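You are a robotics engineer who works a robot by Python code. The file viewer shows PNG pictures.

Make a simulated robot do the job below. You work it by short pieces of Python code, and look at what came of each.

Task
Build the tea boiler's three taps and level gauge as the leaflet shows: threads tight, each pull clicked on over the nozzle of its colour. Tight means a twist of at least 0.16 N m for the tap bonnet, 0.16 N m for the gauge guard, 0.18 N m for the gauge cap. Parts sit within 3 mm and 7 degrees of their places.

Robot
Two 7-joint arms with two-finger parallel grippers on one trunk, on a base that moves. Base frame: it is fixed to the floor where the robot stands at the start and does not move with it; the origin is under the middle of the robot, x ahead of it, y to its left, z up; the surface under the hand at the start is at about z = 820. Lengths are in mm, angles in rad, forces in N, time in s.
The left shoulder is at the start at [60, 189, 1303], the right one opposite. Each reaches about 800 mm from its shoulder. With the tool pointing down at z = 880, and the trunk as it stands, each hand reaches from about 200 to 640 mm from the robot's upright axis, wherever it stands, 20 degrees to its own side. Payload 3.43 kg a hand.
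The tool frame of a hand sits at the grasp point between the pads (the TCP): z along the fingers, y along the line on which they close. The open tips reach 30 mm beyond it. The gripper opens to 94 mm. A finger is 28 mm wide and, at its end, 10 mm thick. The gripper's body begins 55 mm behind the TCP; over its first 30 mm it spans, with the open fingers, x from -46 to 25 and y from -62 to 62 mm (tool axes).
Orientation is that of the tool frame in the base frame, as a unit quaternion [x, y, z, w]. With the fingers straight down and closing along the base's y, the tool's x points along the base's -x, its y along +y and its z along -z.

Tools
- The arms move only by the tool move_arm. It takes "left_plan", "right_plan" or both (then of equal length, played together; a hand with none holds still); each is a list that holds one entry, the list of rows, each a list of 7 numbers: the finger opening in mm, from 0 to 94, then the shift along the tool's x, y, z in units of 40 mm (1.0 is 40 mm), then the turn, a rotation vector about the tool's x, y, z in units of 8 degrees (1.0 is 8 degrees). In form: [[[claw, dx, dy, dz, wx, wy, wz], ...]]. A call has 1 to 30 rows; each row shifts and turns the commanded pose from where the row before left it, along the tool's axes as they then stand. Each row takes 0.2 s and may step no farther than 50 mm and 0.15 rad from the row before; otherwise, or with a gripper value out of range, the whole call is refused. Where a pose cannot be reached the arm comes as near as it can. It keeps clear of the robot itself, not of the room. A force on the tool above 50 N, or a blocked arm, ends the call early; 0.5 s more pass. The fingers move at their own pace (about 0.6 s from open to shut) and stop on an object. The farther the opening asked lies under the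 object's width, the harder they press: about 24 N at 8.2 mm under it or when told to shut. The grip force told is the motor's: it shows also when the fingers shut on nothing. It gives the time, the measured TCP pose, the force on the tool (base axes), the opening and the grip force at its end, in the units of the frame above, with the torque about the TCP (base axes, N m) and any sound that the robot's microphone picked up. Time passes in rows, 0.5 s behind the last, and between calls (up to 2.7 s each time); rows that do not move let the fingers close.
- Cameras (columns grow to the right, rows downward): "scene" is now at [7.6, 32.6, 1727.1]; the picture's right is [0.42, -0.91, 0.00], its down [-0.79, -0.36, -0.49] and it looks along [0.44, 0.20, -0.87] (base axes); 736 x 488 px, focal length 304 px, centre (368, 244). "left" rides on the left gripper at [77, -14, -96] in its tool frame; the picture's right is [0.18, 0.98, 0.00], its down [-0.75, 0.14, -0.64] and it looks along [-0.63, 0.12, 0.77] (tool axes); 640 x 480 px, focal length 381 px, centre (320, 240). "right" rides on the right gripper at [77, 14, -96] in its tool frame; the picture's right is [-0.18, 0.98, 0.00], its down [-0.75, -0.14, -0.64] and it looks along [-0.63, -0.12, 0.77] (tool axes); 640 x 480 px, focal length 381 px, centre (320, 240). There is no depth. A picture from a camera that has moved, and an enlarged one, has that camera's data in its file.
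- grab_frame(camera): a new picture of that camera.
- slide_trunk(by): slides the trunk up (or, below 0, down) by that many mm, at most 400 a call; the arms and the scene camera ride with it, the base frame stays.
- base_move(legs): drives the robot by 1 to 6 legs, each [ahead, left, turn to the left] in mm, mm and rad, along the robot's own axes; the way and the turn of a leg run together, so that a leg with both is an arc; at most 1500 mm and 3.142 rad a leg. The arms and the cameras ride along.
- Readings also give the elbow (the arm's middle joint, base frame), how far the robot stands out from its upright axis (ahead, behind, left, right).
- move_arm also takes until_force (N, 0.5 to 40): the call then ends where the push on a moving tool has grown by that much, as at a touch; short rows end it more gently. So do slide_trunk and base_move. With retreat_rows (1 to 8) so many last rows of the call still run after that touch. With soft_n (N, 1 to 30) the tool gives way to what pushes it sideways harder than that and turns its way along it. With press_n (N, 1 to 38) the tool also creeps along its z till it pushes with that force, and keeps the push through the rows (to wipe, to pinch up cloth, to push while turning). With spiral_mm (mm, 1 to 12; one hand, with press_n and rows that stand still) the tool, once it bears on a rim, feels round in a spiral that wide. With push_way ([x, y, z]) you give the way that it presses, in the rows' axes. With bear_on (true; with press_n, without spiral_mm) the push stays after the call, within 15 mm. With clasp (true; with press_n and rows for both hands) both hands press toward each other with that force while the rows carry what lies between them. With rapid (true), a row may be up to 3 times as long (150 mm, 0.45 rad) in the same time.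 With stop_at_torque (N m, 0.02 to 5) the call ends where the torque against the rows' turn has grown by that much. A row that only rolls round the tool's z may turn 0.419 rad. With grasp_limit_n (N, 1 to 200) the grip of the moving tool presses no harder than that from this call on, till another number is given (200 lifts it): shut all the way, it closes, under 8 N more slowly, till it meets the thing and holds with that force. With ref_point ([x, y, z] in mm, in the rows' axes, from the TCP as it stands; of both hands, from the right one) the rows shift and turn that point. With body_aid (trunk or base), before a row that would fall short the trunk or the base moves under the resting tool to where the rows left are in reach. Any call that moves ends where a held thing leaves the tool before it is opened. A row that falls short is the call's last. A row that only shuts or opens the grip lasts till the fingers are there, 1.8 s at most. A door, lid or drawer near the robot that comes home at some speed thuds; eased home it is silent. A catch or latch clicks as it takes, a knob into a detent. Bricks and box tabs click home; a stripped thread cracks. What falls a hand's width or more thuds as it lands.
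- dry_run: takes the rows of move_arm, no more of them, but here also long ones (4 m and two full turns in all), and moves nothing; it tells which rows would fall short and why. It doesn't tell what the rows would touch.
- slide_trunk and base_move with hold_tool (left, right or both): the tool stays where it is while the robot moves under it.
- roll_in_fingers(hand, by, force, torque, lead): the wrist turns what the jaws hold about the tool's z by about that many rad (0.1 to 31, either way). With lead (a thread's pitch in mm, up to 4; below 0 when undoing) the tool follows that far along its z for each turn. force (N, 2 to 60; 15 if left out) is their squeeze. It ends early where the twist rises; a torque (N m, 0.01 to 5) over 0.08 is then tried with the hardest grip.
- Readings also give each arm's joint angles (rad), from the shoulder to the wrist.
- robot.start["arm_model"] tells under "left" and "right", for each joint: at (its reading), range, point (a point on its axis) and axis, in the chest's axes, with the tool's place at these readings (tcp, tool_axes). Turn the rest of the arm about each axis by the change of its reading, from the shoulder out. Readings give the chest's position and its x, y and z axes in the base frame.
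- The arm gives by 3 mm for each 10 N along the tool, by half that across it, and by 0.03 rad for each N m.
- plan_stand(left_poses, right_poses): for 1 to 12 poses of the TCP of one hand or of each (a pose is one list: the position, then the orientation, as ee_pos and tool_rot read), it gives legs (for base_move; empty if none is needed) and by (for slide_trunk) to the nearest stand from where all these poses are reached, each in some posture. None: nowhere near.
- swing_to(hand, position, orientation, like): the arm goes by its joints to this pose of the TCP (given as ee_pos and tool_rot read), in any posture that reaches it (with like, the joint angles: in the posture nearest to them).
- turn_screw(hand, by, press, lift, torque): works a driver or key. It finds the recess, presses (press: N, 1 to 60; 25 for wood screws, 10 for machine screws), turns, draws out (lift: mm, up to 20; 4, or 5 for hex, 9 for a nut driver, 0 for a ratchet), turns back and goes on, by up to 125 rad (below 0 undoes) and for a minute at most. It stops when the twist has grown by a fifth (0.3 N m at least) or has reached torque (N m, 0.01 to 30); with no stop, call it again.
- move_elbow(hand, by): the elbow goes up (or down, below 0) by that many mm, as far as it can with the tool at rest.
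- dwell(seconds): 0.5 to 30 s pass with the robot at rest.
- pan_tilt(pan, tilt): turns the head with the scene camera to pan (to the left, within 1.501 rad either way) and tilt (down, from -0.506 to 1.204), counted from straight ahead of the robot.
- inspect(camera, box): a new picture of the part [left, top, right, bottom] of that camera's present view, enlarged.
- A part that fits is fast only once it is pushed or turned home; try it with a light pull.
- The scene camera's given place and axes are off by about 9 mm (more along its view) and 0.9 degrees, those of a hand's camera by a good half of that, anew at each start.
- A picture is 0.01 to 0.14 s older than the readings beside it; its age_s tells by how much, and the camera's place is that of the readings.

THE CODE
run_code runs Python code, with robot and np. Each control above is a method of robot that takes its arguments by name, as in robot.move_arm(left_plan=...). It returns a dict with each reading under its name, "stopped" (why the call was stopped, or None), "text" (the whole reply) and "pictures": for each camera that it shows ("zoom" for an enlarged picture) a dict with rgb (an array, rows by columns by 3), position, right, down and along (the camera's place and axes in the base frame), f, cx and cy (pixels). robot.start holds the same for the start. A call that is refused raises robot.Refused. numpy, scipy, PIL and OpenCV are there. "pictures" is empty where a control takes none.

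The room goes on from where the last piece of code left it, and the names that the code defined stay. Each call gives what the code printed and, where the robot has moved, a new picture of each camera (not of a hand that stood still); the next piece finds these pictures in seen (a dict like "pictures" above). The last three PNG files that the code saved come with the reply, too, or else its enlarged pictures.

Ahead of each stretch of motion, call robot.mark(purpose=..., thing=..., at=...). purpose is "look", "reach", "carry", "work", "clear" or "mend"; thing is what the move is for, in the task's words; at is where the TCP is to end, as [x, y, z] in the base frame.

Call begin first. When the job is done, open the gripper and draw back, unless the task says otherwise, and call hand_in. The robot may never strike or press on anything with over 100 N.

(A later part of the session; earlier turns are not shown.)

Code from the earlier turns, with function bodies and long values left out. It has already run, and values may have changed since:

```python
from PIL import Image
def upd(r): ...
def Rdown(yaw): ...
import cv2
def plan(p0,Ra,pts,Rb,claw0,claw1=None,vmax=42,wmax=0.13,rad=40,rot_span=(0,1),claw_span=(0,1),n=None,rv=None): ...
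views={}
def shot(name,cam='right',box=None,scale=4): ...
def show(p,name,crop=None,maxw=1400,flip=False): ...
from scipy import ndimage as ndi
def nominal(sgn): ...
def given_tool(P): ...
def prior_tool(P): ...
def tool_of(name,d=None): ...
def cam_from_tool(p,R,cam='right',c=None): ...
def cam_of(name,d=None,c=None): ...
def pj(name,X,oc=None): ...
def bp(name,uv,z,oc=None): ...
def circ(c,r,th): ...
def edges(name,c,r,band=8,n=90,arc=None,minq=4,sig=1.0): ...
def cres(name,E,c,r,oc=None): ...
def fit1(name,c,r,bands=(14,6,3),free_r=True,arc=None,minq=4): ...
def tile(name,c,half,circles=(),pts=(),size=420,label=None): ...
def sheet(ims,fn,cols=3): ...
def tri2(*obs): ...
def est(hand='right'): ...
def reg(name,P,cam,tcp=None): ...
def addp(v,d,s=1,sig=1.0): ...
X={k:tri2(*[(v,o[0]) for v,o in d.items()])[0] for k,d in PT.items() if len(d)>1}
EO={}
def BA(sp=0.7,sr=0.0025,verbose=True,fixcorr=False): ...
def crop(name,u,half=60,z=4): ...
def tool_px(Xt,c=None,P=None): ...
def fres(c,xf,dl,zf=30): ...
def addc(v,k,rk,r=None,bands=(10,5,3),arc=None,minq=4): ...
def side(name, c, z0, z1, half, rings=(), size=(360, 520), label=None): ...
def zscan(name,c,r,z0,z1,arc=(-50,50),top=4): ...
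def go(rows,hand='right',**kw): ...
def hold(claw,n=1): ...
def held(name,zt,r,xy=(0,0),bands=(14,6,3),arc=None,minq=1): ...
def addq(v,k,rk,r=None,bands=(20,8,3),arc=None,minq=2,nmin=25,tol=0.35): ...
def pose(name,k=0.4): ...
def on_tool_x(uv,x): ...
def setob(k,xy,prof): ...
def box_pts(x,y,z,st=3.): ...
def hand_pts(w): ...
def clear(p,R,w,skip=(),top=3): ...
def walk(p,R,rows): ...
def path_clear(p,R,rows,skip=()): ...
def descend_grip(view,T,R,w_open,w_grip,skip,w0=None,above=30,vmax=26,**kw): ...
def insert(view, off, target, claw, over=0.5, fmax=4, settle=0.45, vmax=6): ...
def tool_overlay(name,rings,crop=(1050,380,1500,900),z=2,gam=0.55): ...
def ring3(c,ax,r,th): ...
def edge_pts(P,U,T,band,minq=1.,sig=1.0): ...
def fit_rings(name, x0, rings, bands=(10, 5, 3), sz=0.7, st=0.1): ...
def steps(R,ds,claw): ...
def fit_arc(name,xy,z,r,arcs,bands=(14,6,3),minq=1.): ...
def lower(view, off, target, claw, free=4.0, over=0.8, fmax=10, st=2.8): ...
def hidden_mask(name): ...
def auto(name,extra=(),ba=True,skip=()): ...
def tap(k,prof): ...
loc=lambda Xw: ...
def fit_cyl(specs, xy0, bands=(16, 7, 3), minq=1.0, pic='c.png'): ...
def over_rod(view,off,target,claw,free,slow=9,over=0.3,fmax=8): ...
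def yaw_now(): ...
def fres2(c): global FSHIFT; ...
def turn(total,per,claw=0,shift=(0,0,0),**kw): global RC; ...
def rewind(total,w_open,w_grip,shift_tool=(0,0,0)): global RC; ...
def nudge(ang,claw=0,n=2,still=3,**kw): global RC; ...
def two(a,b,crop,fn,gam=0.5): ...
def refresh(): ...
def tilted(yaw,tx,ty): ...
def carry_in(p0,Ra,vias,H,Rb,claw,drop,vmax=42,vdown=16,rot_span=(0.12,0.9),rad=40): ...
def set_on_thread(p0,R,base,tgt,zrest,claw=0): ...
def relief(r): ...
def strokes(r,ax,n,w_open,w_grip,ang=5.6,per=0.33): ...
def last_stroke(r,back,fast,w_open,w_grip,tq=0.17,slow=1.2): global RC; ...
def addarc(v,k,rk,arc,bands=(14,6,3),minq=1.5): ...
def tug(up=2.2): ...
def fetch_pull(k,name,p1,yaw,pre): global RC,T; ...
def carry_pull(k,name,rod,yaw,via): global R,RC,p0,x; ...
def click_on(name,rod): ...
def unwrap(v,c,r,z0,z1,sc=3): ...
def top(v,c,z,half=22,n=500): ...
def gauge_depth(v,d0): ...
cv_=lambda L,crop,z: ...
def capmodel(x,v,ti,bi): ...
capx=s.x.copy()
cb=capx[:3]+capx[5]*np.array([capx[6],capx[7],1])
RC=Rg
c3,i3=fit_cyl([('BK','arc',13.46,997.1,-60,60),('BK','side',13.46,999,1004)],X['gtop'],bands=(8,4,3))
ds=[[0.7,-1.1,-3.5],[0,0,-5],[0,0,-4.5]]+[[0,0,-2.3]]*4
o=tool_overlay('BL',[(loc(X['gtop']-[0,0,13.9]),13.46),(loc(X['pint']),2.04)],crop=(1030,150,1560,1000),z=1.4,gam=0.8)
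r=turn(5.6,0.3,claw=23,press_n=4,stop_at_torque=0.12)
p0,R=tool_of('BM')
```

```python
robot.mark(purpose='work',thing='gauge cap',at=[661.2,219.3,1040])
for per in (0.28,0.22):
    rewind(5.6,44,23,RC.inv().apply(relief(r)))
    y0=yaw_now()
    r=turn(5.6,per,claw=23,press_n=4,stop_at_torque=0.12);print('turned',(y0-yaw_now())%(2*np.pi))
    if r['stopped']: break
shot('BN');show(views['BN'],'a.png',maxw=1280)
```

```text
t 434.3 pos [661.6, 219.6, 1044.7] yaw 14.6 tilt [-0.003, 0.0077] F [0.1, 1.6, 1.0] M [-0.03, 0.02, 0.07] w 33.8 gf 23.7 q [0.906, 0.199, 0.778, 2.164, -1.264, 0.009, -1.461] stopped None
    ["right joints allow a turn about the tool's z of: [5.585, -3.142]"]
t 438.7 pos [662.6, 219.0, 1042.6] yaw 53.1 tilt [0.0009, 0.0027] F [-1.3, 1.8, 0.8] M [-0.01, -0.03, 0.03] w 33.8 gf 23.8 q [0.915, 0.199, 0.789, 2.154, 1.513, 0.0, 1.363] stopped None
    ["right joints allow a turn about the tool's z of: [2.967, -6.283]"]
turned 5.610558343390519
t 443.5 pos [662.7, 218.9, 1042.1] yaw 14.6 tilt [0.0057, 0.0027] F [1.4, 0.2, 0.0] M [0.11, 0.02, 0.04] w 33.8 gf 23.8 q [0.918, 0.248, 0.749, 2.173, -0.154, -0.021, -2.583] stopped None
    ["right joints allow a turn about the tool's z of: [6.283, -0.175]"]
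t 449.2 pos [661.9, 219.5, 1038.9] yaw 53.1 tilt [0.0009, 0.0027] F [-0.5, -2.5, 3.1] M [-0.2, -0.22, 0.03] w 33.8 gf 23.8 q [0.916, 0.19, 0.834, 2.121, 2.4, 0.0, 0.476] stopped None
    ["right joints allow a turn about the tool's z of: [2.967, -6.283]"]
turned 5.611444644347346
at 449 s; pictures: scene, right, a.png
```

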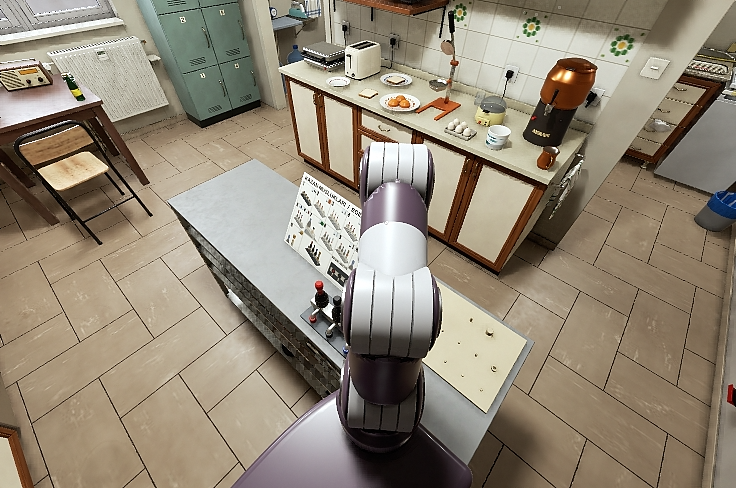

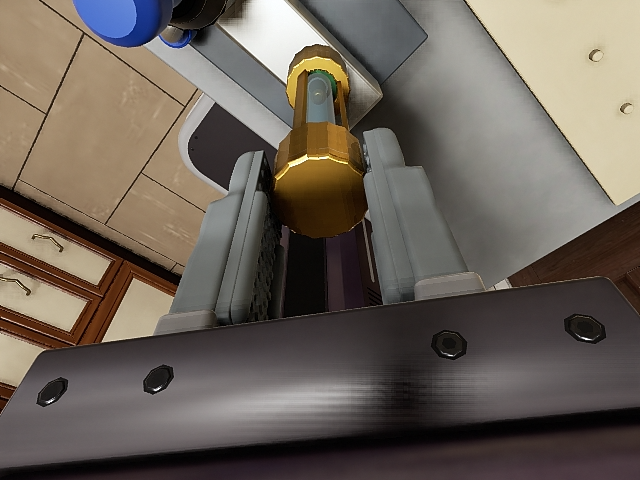

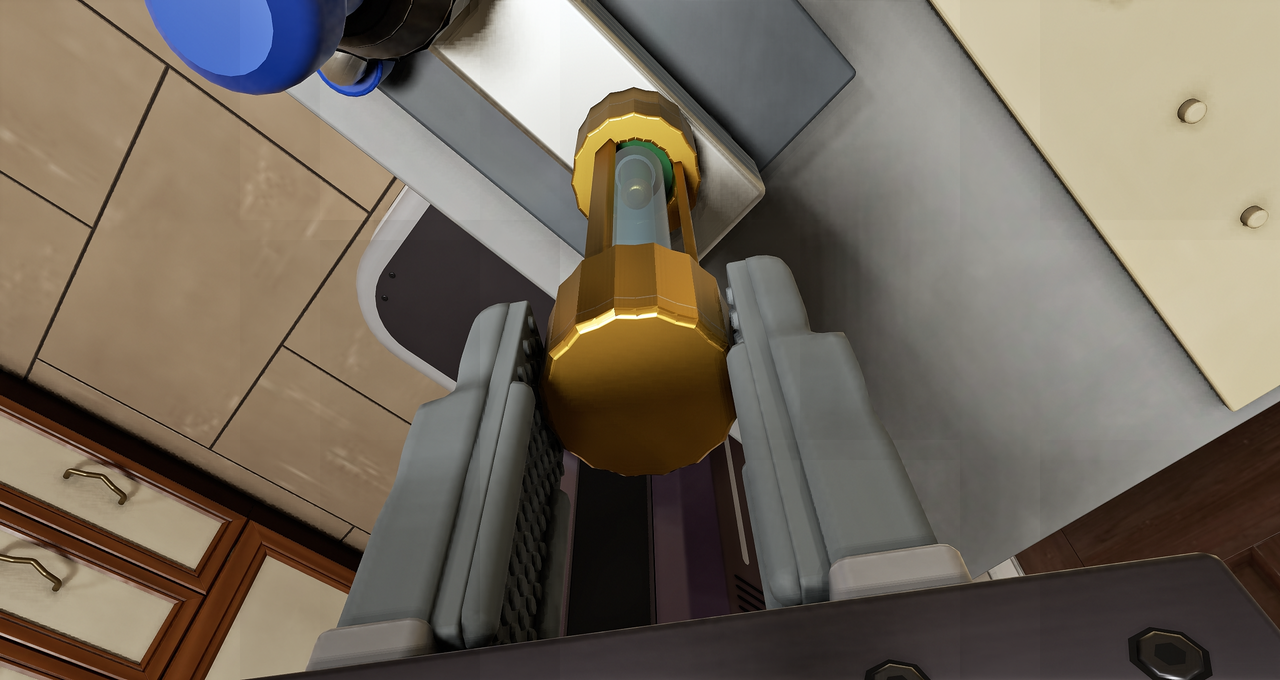

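```python
robot.mark(purpose='work',thing='gauge cap',at=[661.2,219.3,1039])
r=last_stroke(r,5.6,0.8,44,23,tq=0.19,slow=2.4)
print([l for l in r['text'].split('\n') if 'heard' in l or 'stopped' in l])
shot('BO');show(views['BO'],'a.png',maxw=1280)
```

```text
t 454.4 pos [661.8, 219.1, 1038.8] yaw 14.5 tilt [-0.0008, 0.006] F [2.0, -1.8, 0.3] M [-0.03, 0.0, 0.06] w 33.8 gf 24.3 q [0.911, 0.169, 0.848, 2.114, -0.382, 0.012, -2.346] stopped None
    ["right joints allow a turn about the tool's z of: [5.585, -3.142]"]
t 459.5 pos [659.7, 218.5, 1039.0] yaw -132.5 tilt [0.0018, 0.0008] F [0.6, -1.7, 1.3] M [-0.1, -0.08, -0.02] w 33.8 gf 24.5 q [0.916, 0.002, 1.066, 1.972, 0.003, 0.103, -0.171] stopped stopped in row 20 (right hand): the torque grew by the amount asked; the commanded pose is now the measured one
    ["right joints allow a turn about the tool's z of: [5.934, -5.585]", 'stopped in row 20 (right hand): the torque grew by the amount asked; the commanded pose is now the measured one']
turned 2.564522752486649
['stopped in row 20 (right hand): the torque grew by the amount asked; the commanded pose is now the measured one']
at 459 s; pictures: scene, right, a.png
```

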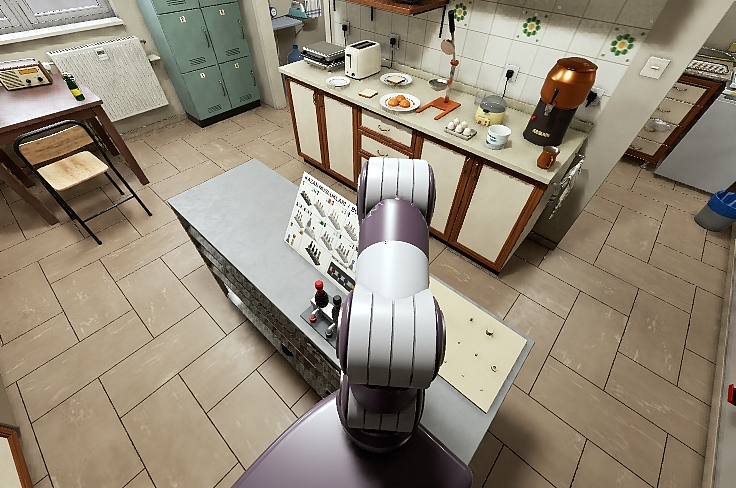

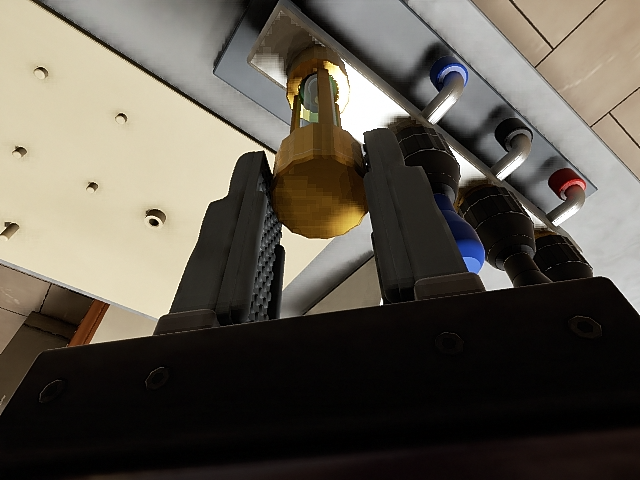

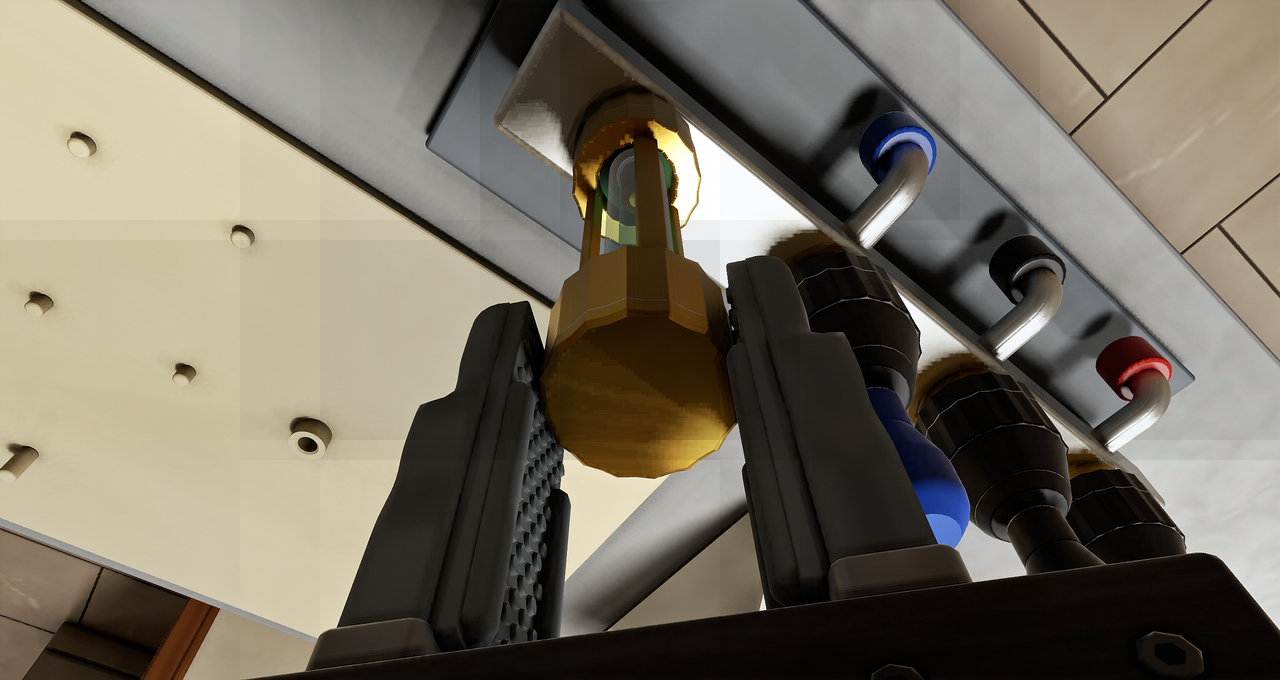

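```python
addq('BO','hold1','hold_o',bands=(14,6,3),minq=1.5);addarc('BO','mblk','seam_o',(-50,50));BA()
g=X['gtop']
Image.fromarray(np.vstack([unwrap(v,g,13.0,915,975,sc=4) for v in ['BC','BH','BL','BN','BO']])).save('a.png')
Image.fromarray(np.hstack([top(v,g,919.5,n=400) for v in ['BC','BL','BN','BO']])).save('b.png')
```

```text
BO hold1 hold_o d=[0.92 2.06] r=6.38 n=39 DROPPED
cyl [660.93  64.3 ] n 20 med 0.12
BO mblk [-0.15 -0.05] 40
chi2 838.6 n 16212 corr [-4.68 -2.26  2.76] [-12.12  -4.32   5.3 ] sd [0.13 0.12 0.12] [0.41 0.52 0.54]
BC camera azimuth 19.52086843869127
BH camera azimuth 101.3438272972789
BL camera azimuth -175.38486848726433
BN camera azimuth -136.2298577192519
BO camera azimuth 37.97064230729338
at 459 s; pictures: a.png, b.png
```

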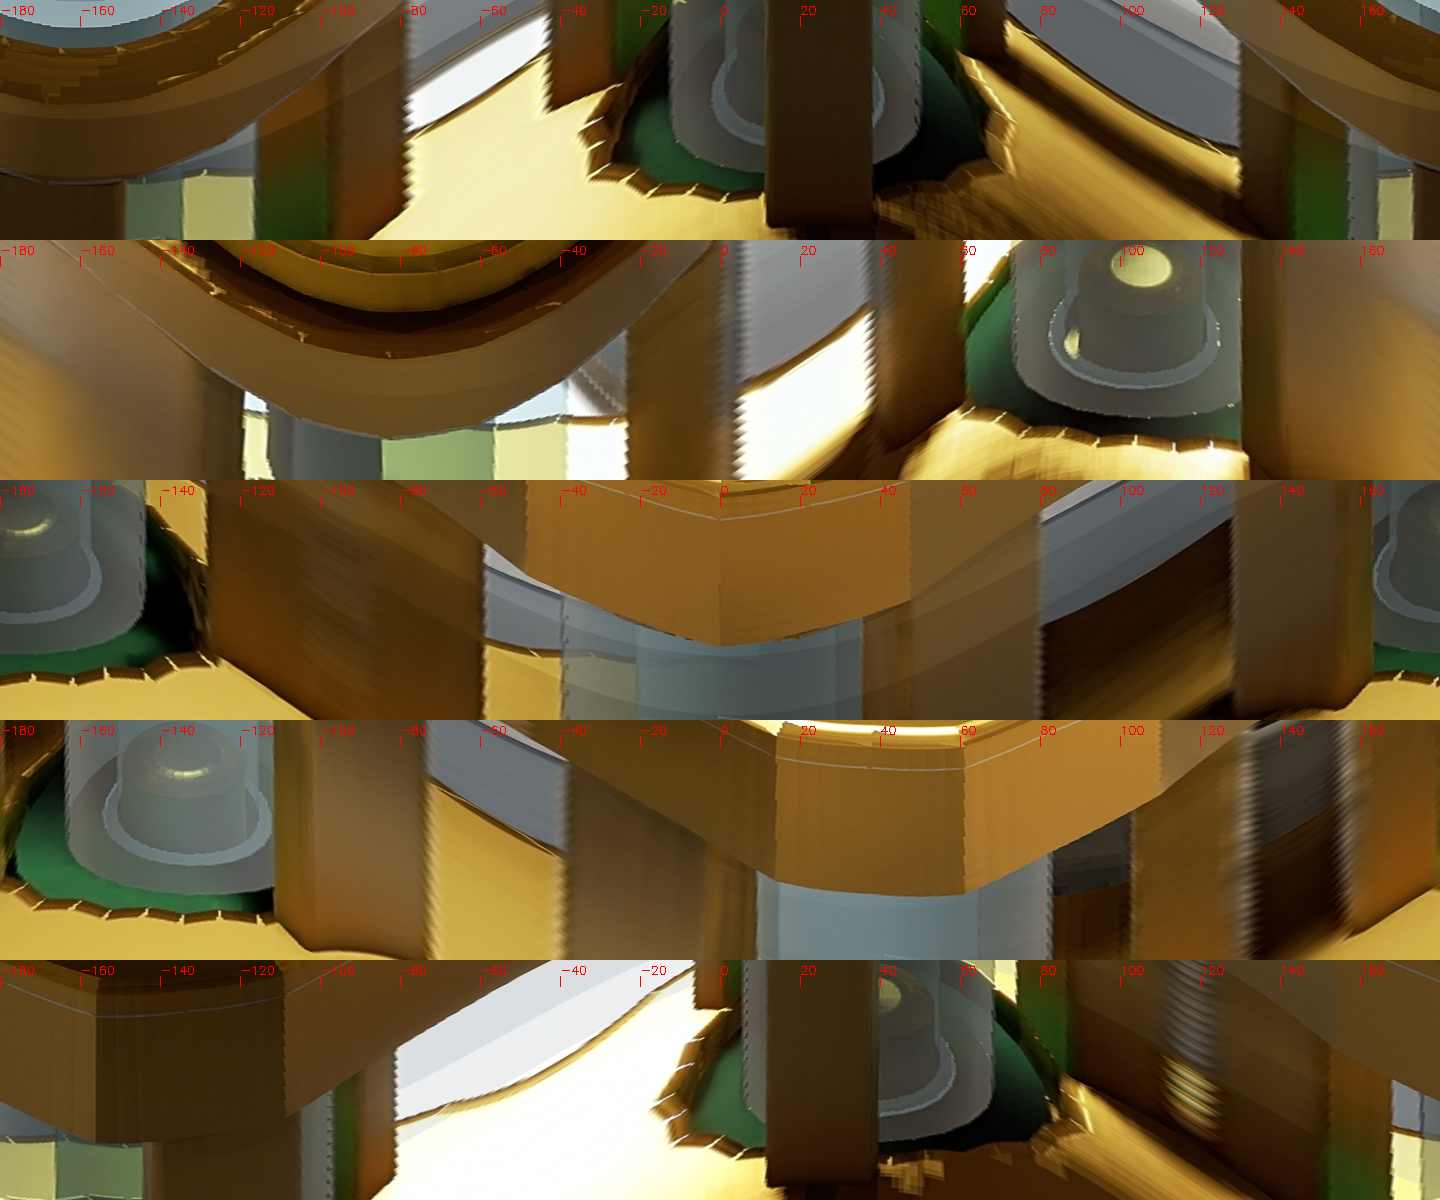

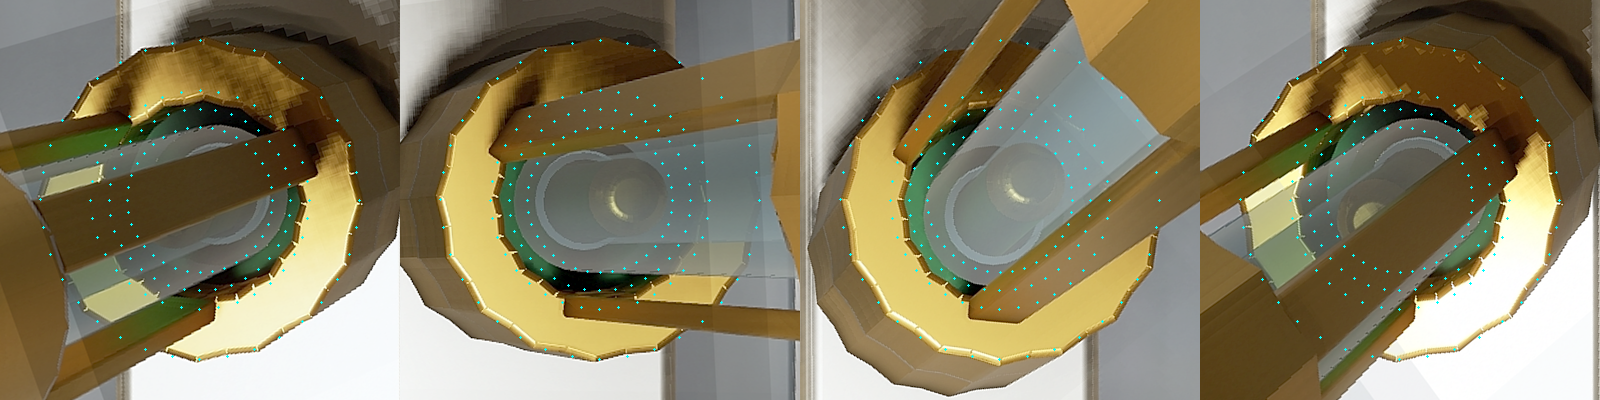

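```python
robot.mark(purpose='work',thing='gauge cap',at=[661.2,219.3,1039])
r=nudge(0.10,claw=23,n=2,still=1)
print([l for l in r['text'].split('\n') if 'heard' in l or 'stopped' in l or 'right_moment' in l])
shot('BP')
Image.fromarray(np.vstack([unwrap(v,g,13.0,915,975,sc=4)[:,560:1040] for v in ['BC','BO','BP']])).save('a.png')
```

```text
t 460.3 pos [659.9, 218.7, 1039.0] yaw -137.5 tilt [0.0019, 0.0007] F [-1.2, 1.5, 0.1] M [-0.07, 0.02, 0.16] w 33.8 gf 23.7 q [0.913, 0.002, 1.066, 1.972, -0.009, 0.105, -0.066] stopped None
    ["right joints allow a turn about the tool's z of: [5.934, -5.76]"]
['right_moment: [-0.07, 0.02, 0.16]']
BC camera azimuth 19.52086843869127
BO camera azimuth 37.97064230729338
BP camera azimuth 32.95164456253127
at 460 s; pictures: scene, right, a.png
```

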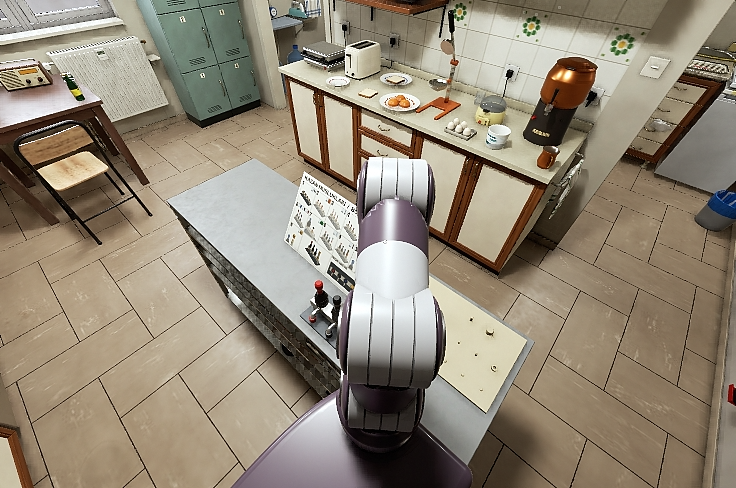

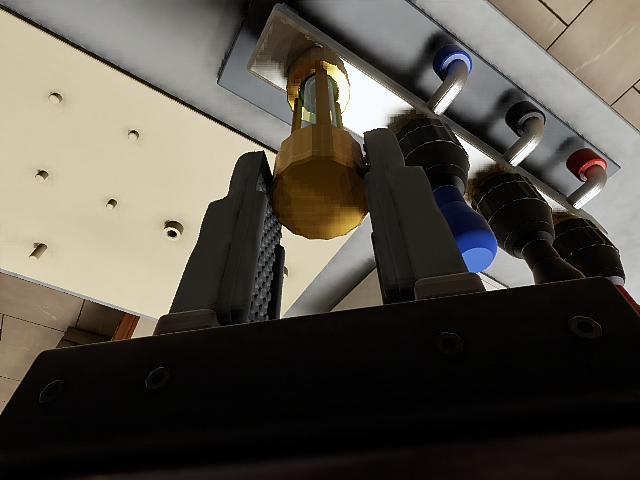

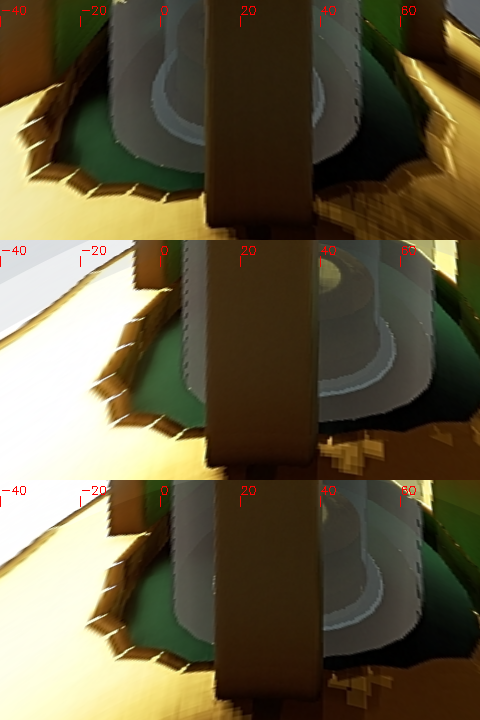

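```python
a=np.hstack([tool_overlay(v,[],crop=(1130,460,1450,720),z=2.4,gam=0.5) for v in ['BO','BP']])
Image.fromarray(a).save('a.png')
def prof(v):
    th=np.radians(np.arange(-50,60,0.1));zs=np.linspace(22,34,25)
    U=np.array([tool_px(circ([0.4,0,z],17.2,th),P=views[v]) for z in zs]).astype(np.float32)
    im=cv2.remap(views[v]['rgb'],U[...,0],U[...,1],cv2.INTER_LINEAR).astype(float).mean(0)
    gq=np.linalg.norm(ndi.gaussian_filter1d(im,3,axis=0,order=1),axis=1)
    pk=[i for i in range(1,len(gq)-1) if gq[i]>gq[i-1] and gq[i]>=gq[i+1]];pk=sorted(sorted(pk,key=lambda i:-gq[i])[:5])
    return [(round(float(np.degrees(th[i])),1),round(float(gq[i]),2)) for i in pk]
for v in ['BL','BM','BN','BO','BP']: print(v,prof(v))
```

```text
BL [(-40.0, 4.27), (-16.5, 6.15), (6.5, 1.32), (29.5, 2.66), (52.8, 3.71)]
BM [(-39.8, 8.67), (-16.3, 1.36), (6.7, 9.3), (29.7, 3.92), (52.9, 2.79)]
BN [(-27.5, 9.26), (-4.0, 5.83), (-1.4, 0.75), (19.2, 7.7), (42.4, 6.98)]
BO [(-44.1, 8.34), (-20.3, 0.98), (2.7, 7.1), (25.7, 5.12), (48.9, 1.93)]
BP [(-44.4, 6.47), (-21.1, 2.18), (1.8, 7.52), (24.6, 5.55), (47.7, 1.59)]
at 460 s; pictures: a.png
```

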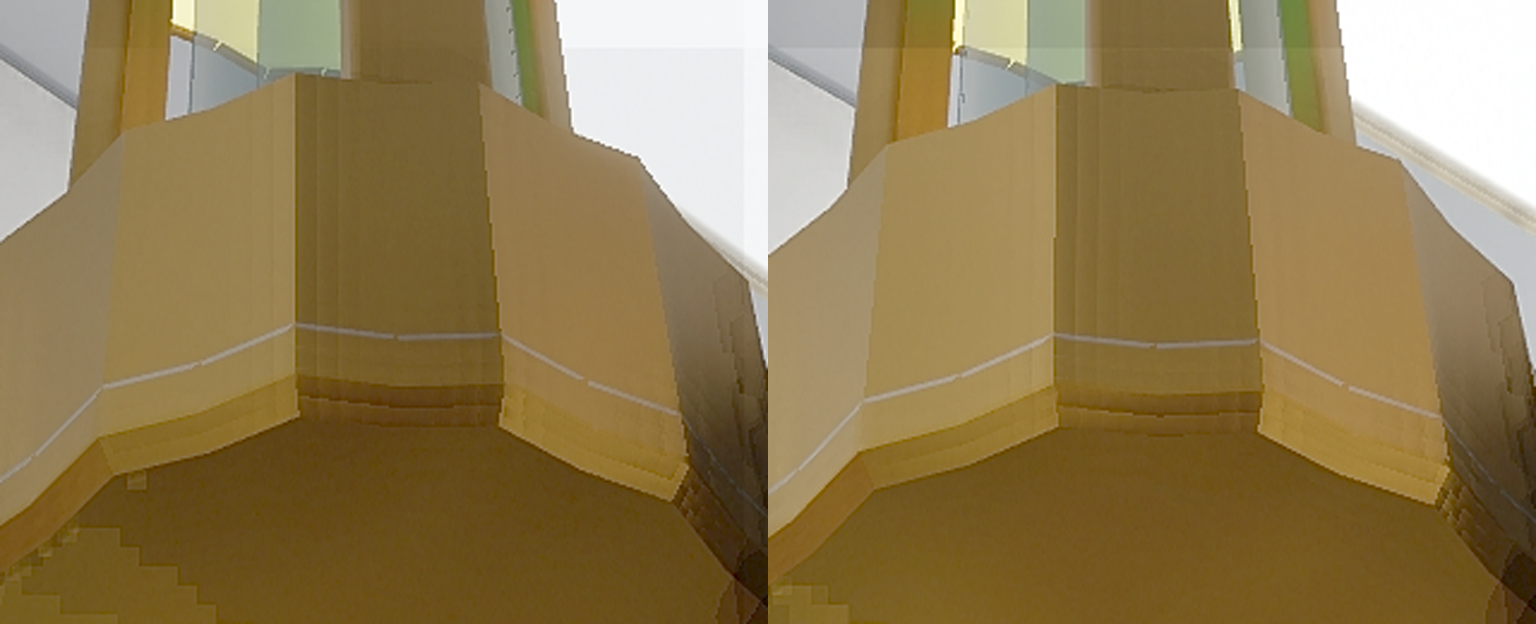

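```python
robot.mark(purpose='work',thing='gauge cap',at=[661.2,219.3,1039])
r=nudge(0.2,claw=23,n=3,still=0)
print([l for l in r['text'].split('\n') if 'heard' in l or 'stopped' in l or 'right_moment' in l])
shot('BQ');print(prof('BQ'))
Image.fromarray(np.vstack([unwrap(v,g,13.0,915,975,sc=4)[:,560:1040] for v in ['BC','BP','BQ']])).save('a.png')
```

```text
t 461.3 pos [660.0, 218.7, 1039.0] yaw -148.9 tilt [-0.0019, -0.0005] F [-0.3, 0.6, 1.3] M [-0.01, 0.09, 0.23] w 33.8 gf 24.2 q [0.916, 0.0, 1.068, 1.974, -0.005, 0.098, 0.127] stopped None
    ["right joints allow a turn about the tool's z of: [5.585, -5.934]"]
['right_moment: [-0.01, 0.09, 0.23]']
[(-44.9, 4.0), (-21.7, 4.0), (1.3, 4.75), (24.1, 4.38), (47.1, 1.56)]
BC camera azimuth 19.52086843869127
BP camera azimuth 32.95164456253127
BQ camera azimuth 21.66111307482466
at 461 s; pictures: scene, right, a.png
```

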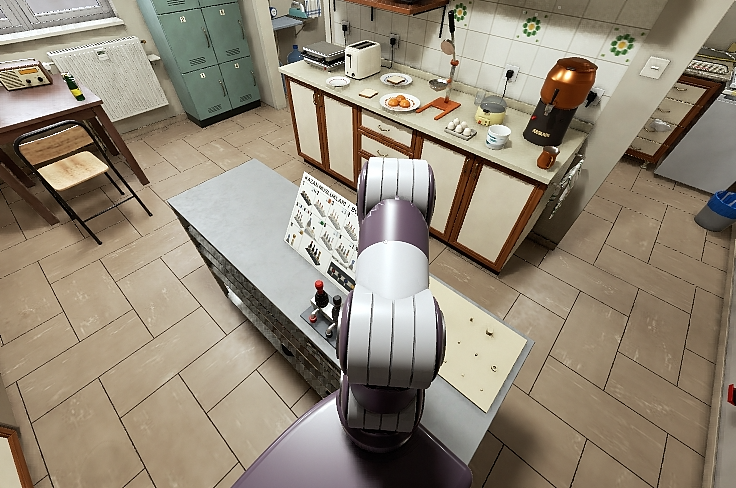

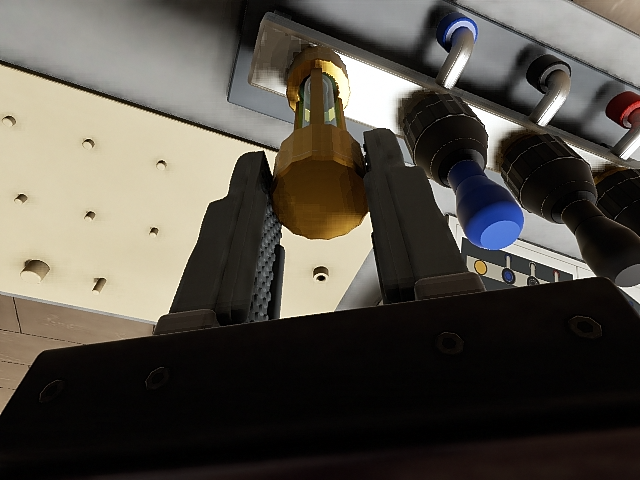

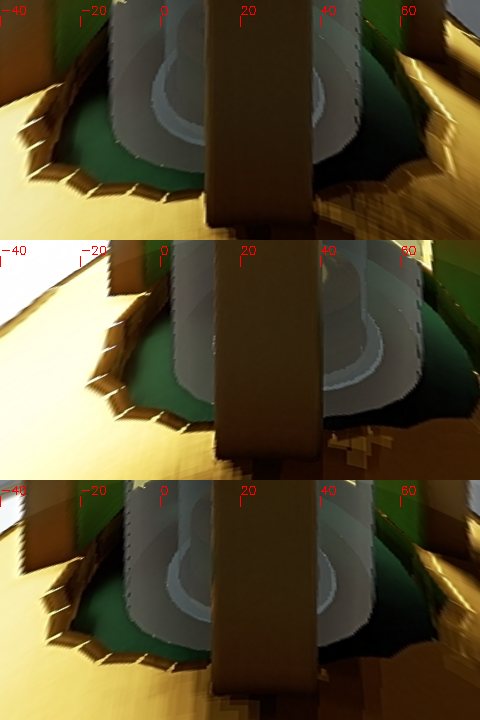

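```python
robot.mark(purpose='work',thing='gauge cap',at=[661.2,219.3,1039])
r=nudge(0.13,claw=23,n=2,still=0)
print([l for l in r['text'].split('\n') if 'heard' in l or 'stopped' in l or 'right_moment' in l])
shot('BR');print(prof('BR'))
Image.fromarray(np.vstack([unwrap(v,g,13.0,915,975,sc=4)[:,560:1040] for v in ['BC','BQ','BR']])).save('a.png')
```

```text
t 462.0 pos [659.9, 218.7, 1039.0] yaw -156.1 tilt [-0.0004, 0.002] F [0.0, 0.4, 0.6] M [-0.05, -0.04, 0.3] w 33.8 gf 23.9 q [0.915, 0.0, 1.07, 1.972, -0.014, 0.101, 0.26] stopped None
    ["right joints allow a turn about the tool's z of: [5.585, -6.109]"]
['right_moment: [-0.05, -0.04, 0.3]']
[(-45.7, 4.44), (-22.3, 6.17), (0.7, 4.23), (23.5, 3.58), (46.6, 2.26)]
BC camera azimuth 19.52086843869127
BQ camera azimuth 21.66111307482466
BR camera azimuth 14.221734075961807
at 462 s; pictures: scene, right, a.png
```

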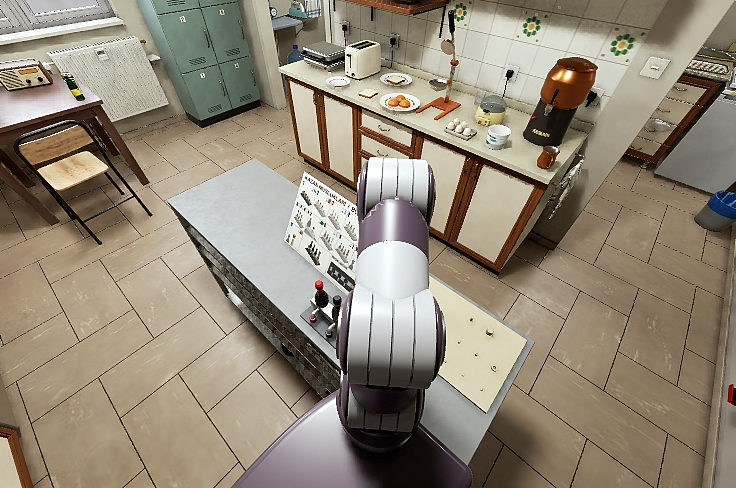

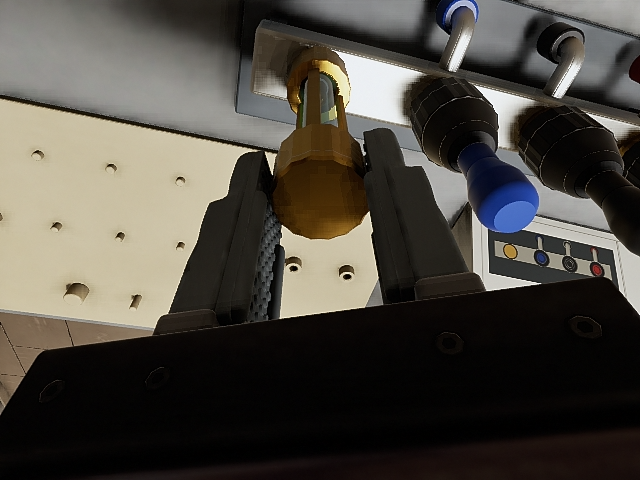

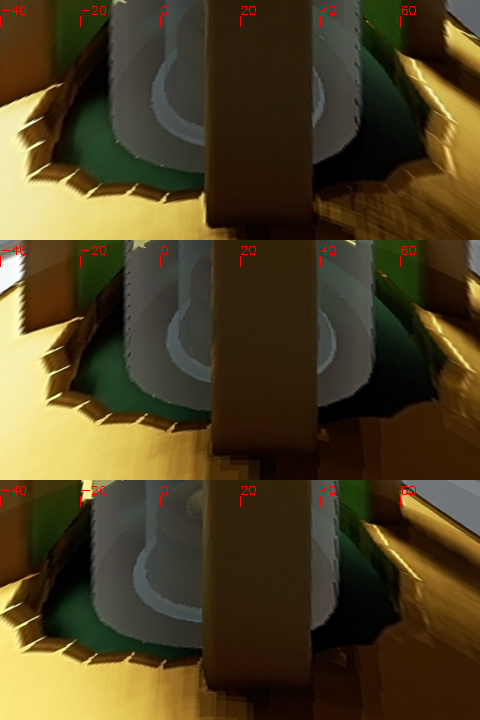

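```python
setob('spig',X['gb'],[(17.6,920),(13.5,1000),(17.5,1026.5)])
p0=np.array([660.9,219.2,1039.]);E_=np.array([672,262,1150.]);Re=Rdown(np.radians(-168))
rows=hold(56)+plan(p0,RC,[[660.9,219.2,1100],E_],Re,56,80,vmax=32,rad=30,rot_span=(0.3,1),claw_span=(0.25,1))
print(path_clear(p0,RC,rows),len(rows));t=robot.dry_run(right_plan=[rows])['text'];assert 'every row' in t,t
robot.mark(purpose='clear',thing='gauge cap',at=E_.tolist())
r=go(rows);RC=Re
shot('BS');show(views['BS'],'a.png',maxw=1500)
```

```text
[((10.5, 'fing', 'spig'), 0), ((10.5, 'fing', 'spig'), 1)] 7
t 464.3 pos [671.4, 263.7, 1149.4] yaw -167.6 tilt [-0.0033, -0.0064] F [-0.5, 0.0, 0.3] M [-0.02, 0.0, 0.0] w 79.5 gf 0.0 q [1.068, -0.33, 0.728, 2.323, 0.01, 0.415, 0.286] stopped None
    ["right joints allow a turn about the tool's z of: [2.618, -3.316]"]
at 464 s; pictures: scene, right, a.png
```

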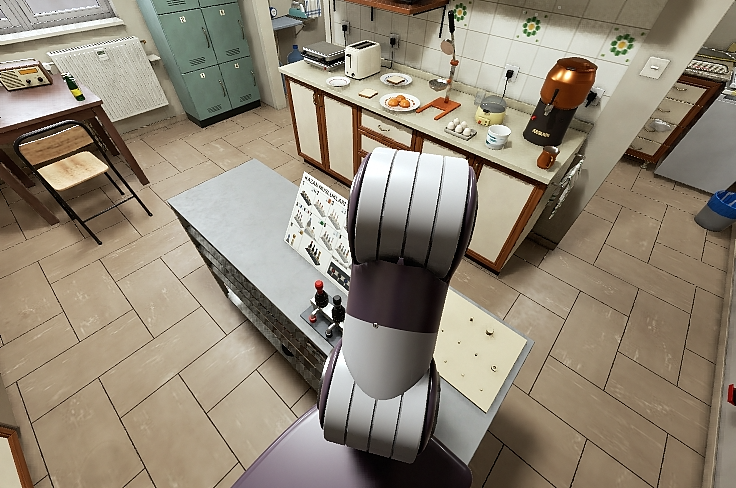

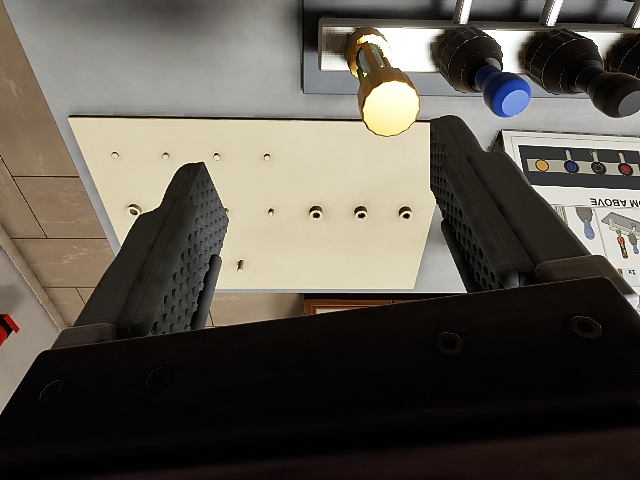

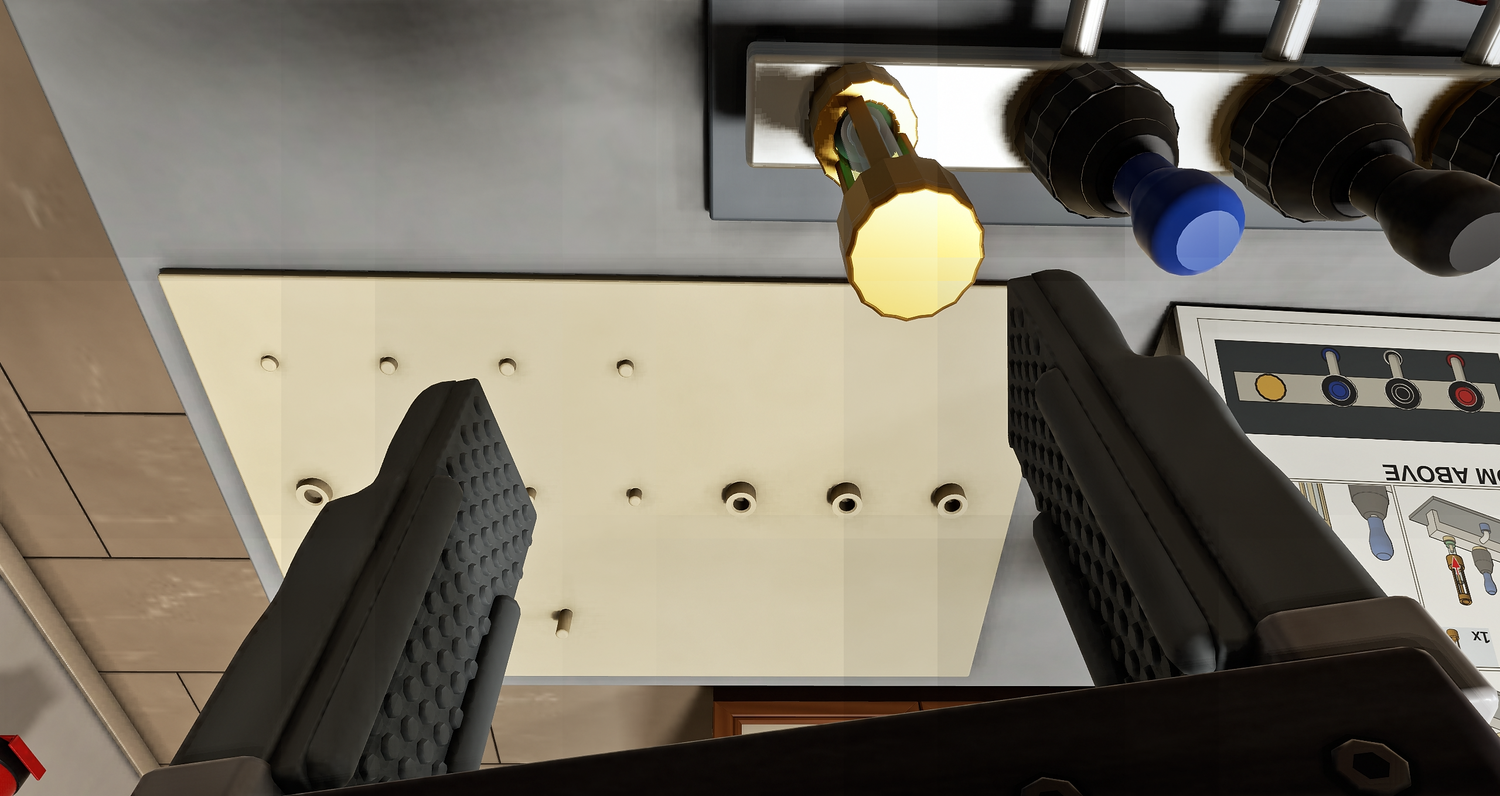

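```python
ims=[addq('BS',k,'hold_o',bands=(14,6,3),minq=1.5) for k in ['hold1','hold2','hold3']]+[addq('BS','pblu','pull_t',bands=(14,6,3),minq=1.5)];BA()
g=X['gtop'];print('cap',zscan('BS',g,17.1,995,1032,top=5),'far',zscan('BS',g,16.9,1018,1032,arc=(130,230),top=2))
print('nut',zscan('BS',g,17.3,888,925,arc=(-40,40),top=4))
a=side('BS',g,880,1060,45,rings=[(1024.7,17.3),(1001.1,17.3),(893.5,17.4)],size=(440,880))
z=robot.inspect(camera='scene',box=[295,268,365,350])['pictures']['zoom']['rgb']
z=cv2.resize(z,(int(z.shape[1]*880/z.shape[0]),880))
Image.fromarray(np.hstack([a,z])).save('a.png')
print(X['pblu'],X['pblk'])
```

```text
BS hold1 hold_o d=[1.63 2.55] r=6.22 n=43 DROPPED
BS hold2 hold_o d=[-0.62  1.3 ] r=8.54 n=77 
BS hold3 hold_o d=[-0.7   1.26] r=8.56 n=85 
BS pblu pull_t d=[-0.16  0.99] r=7.98 n=79 
chi2 847.9 n 16459 corr [-4.69 -2.25  2.75] [-12.14  -4.27   5.28] sd [0.12 0.12 0.12] [0.4  0.51 0.54]
cap [(999.4, 3.2), (1000.2, 5.4), (1001.1, 6.2), (1028.5, 12.4), (1031.5, 2.9)] far [(1023.0, 18.4), (1024.6, 18.1)]
nut [(890.5, 1.7), (891.3, 1.7), (891.5, 1.7), (920.9, 8.1)]
[ 660.51  139.03 1009.81] [ 661.33   65.05 1009.84]
at 464 s; pictures: a.png
```

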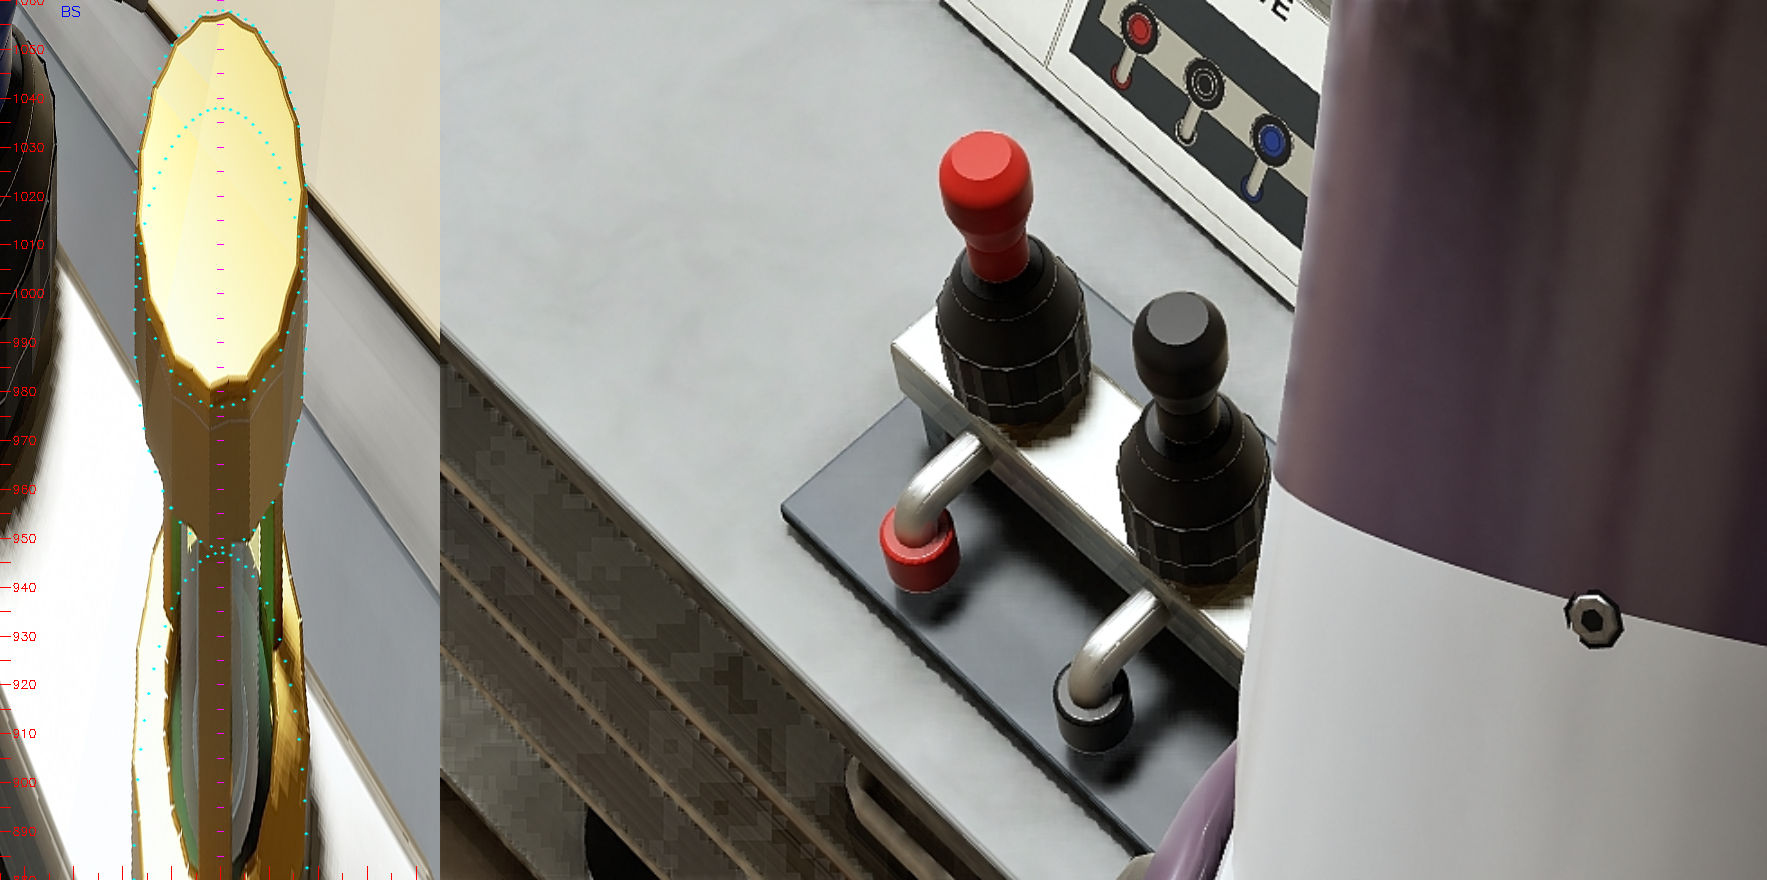

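Request:
hand_in()

```text
Handed in.
```

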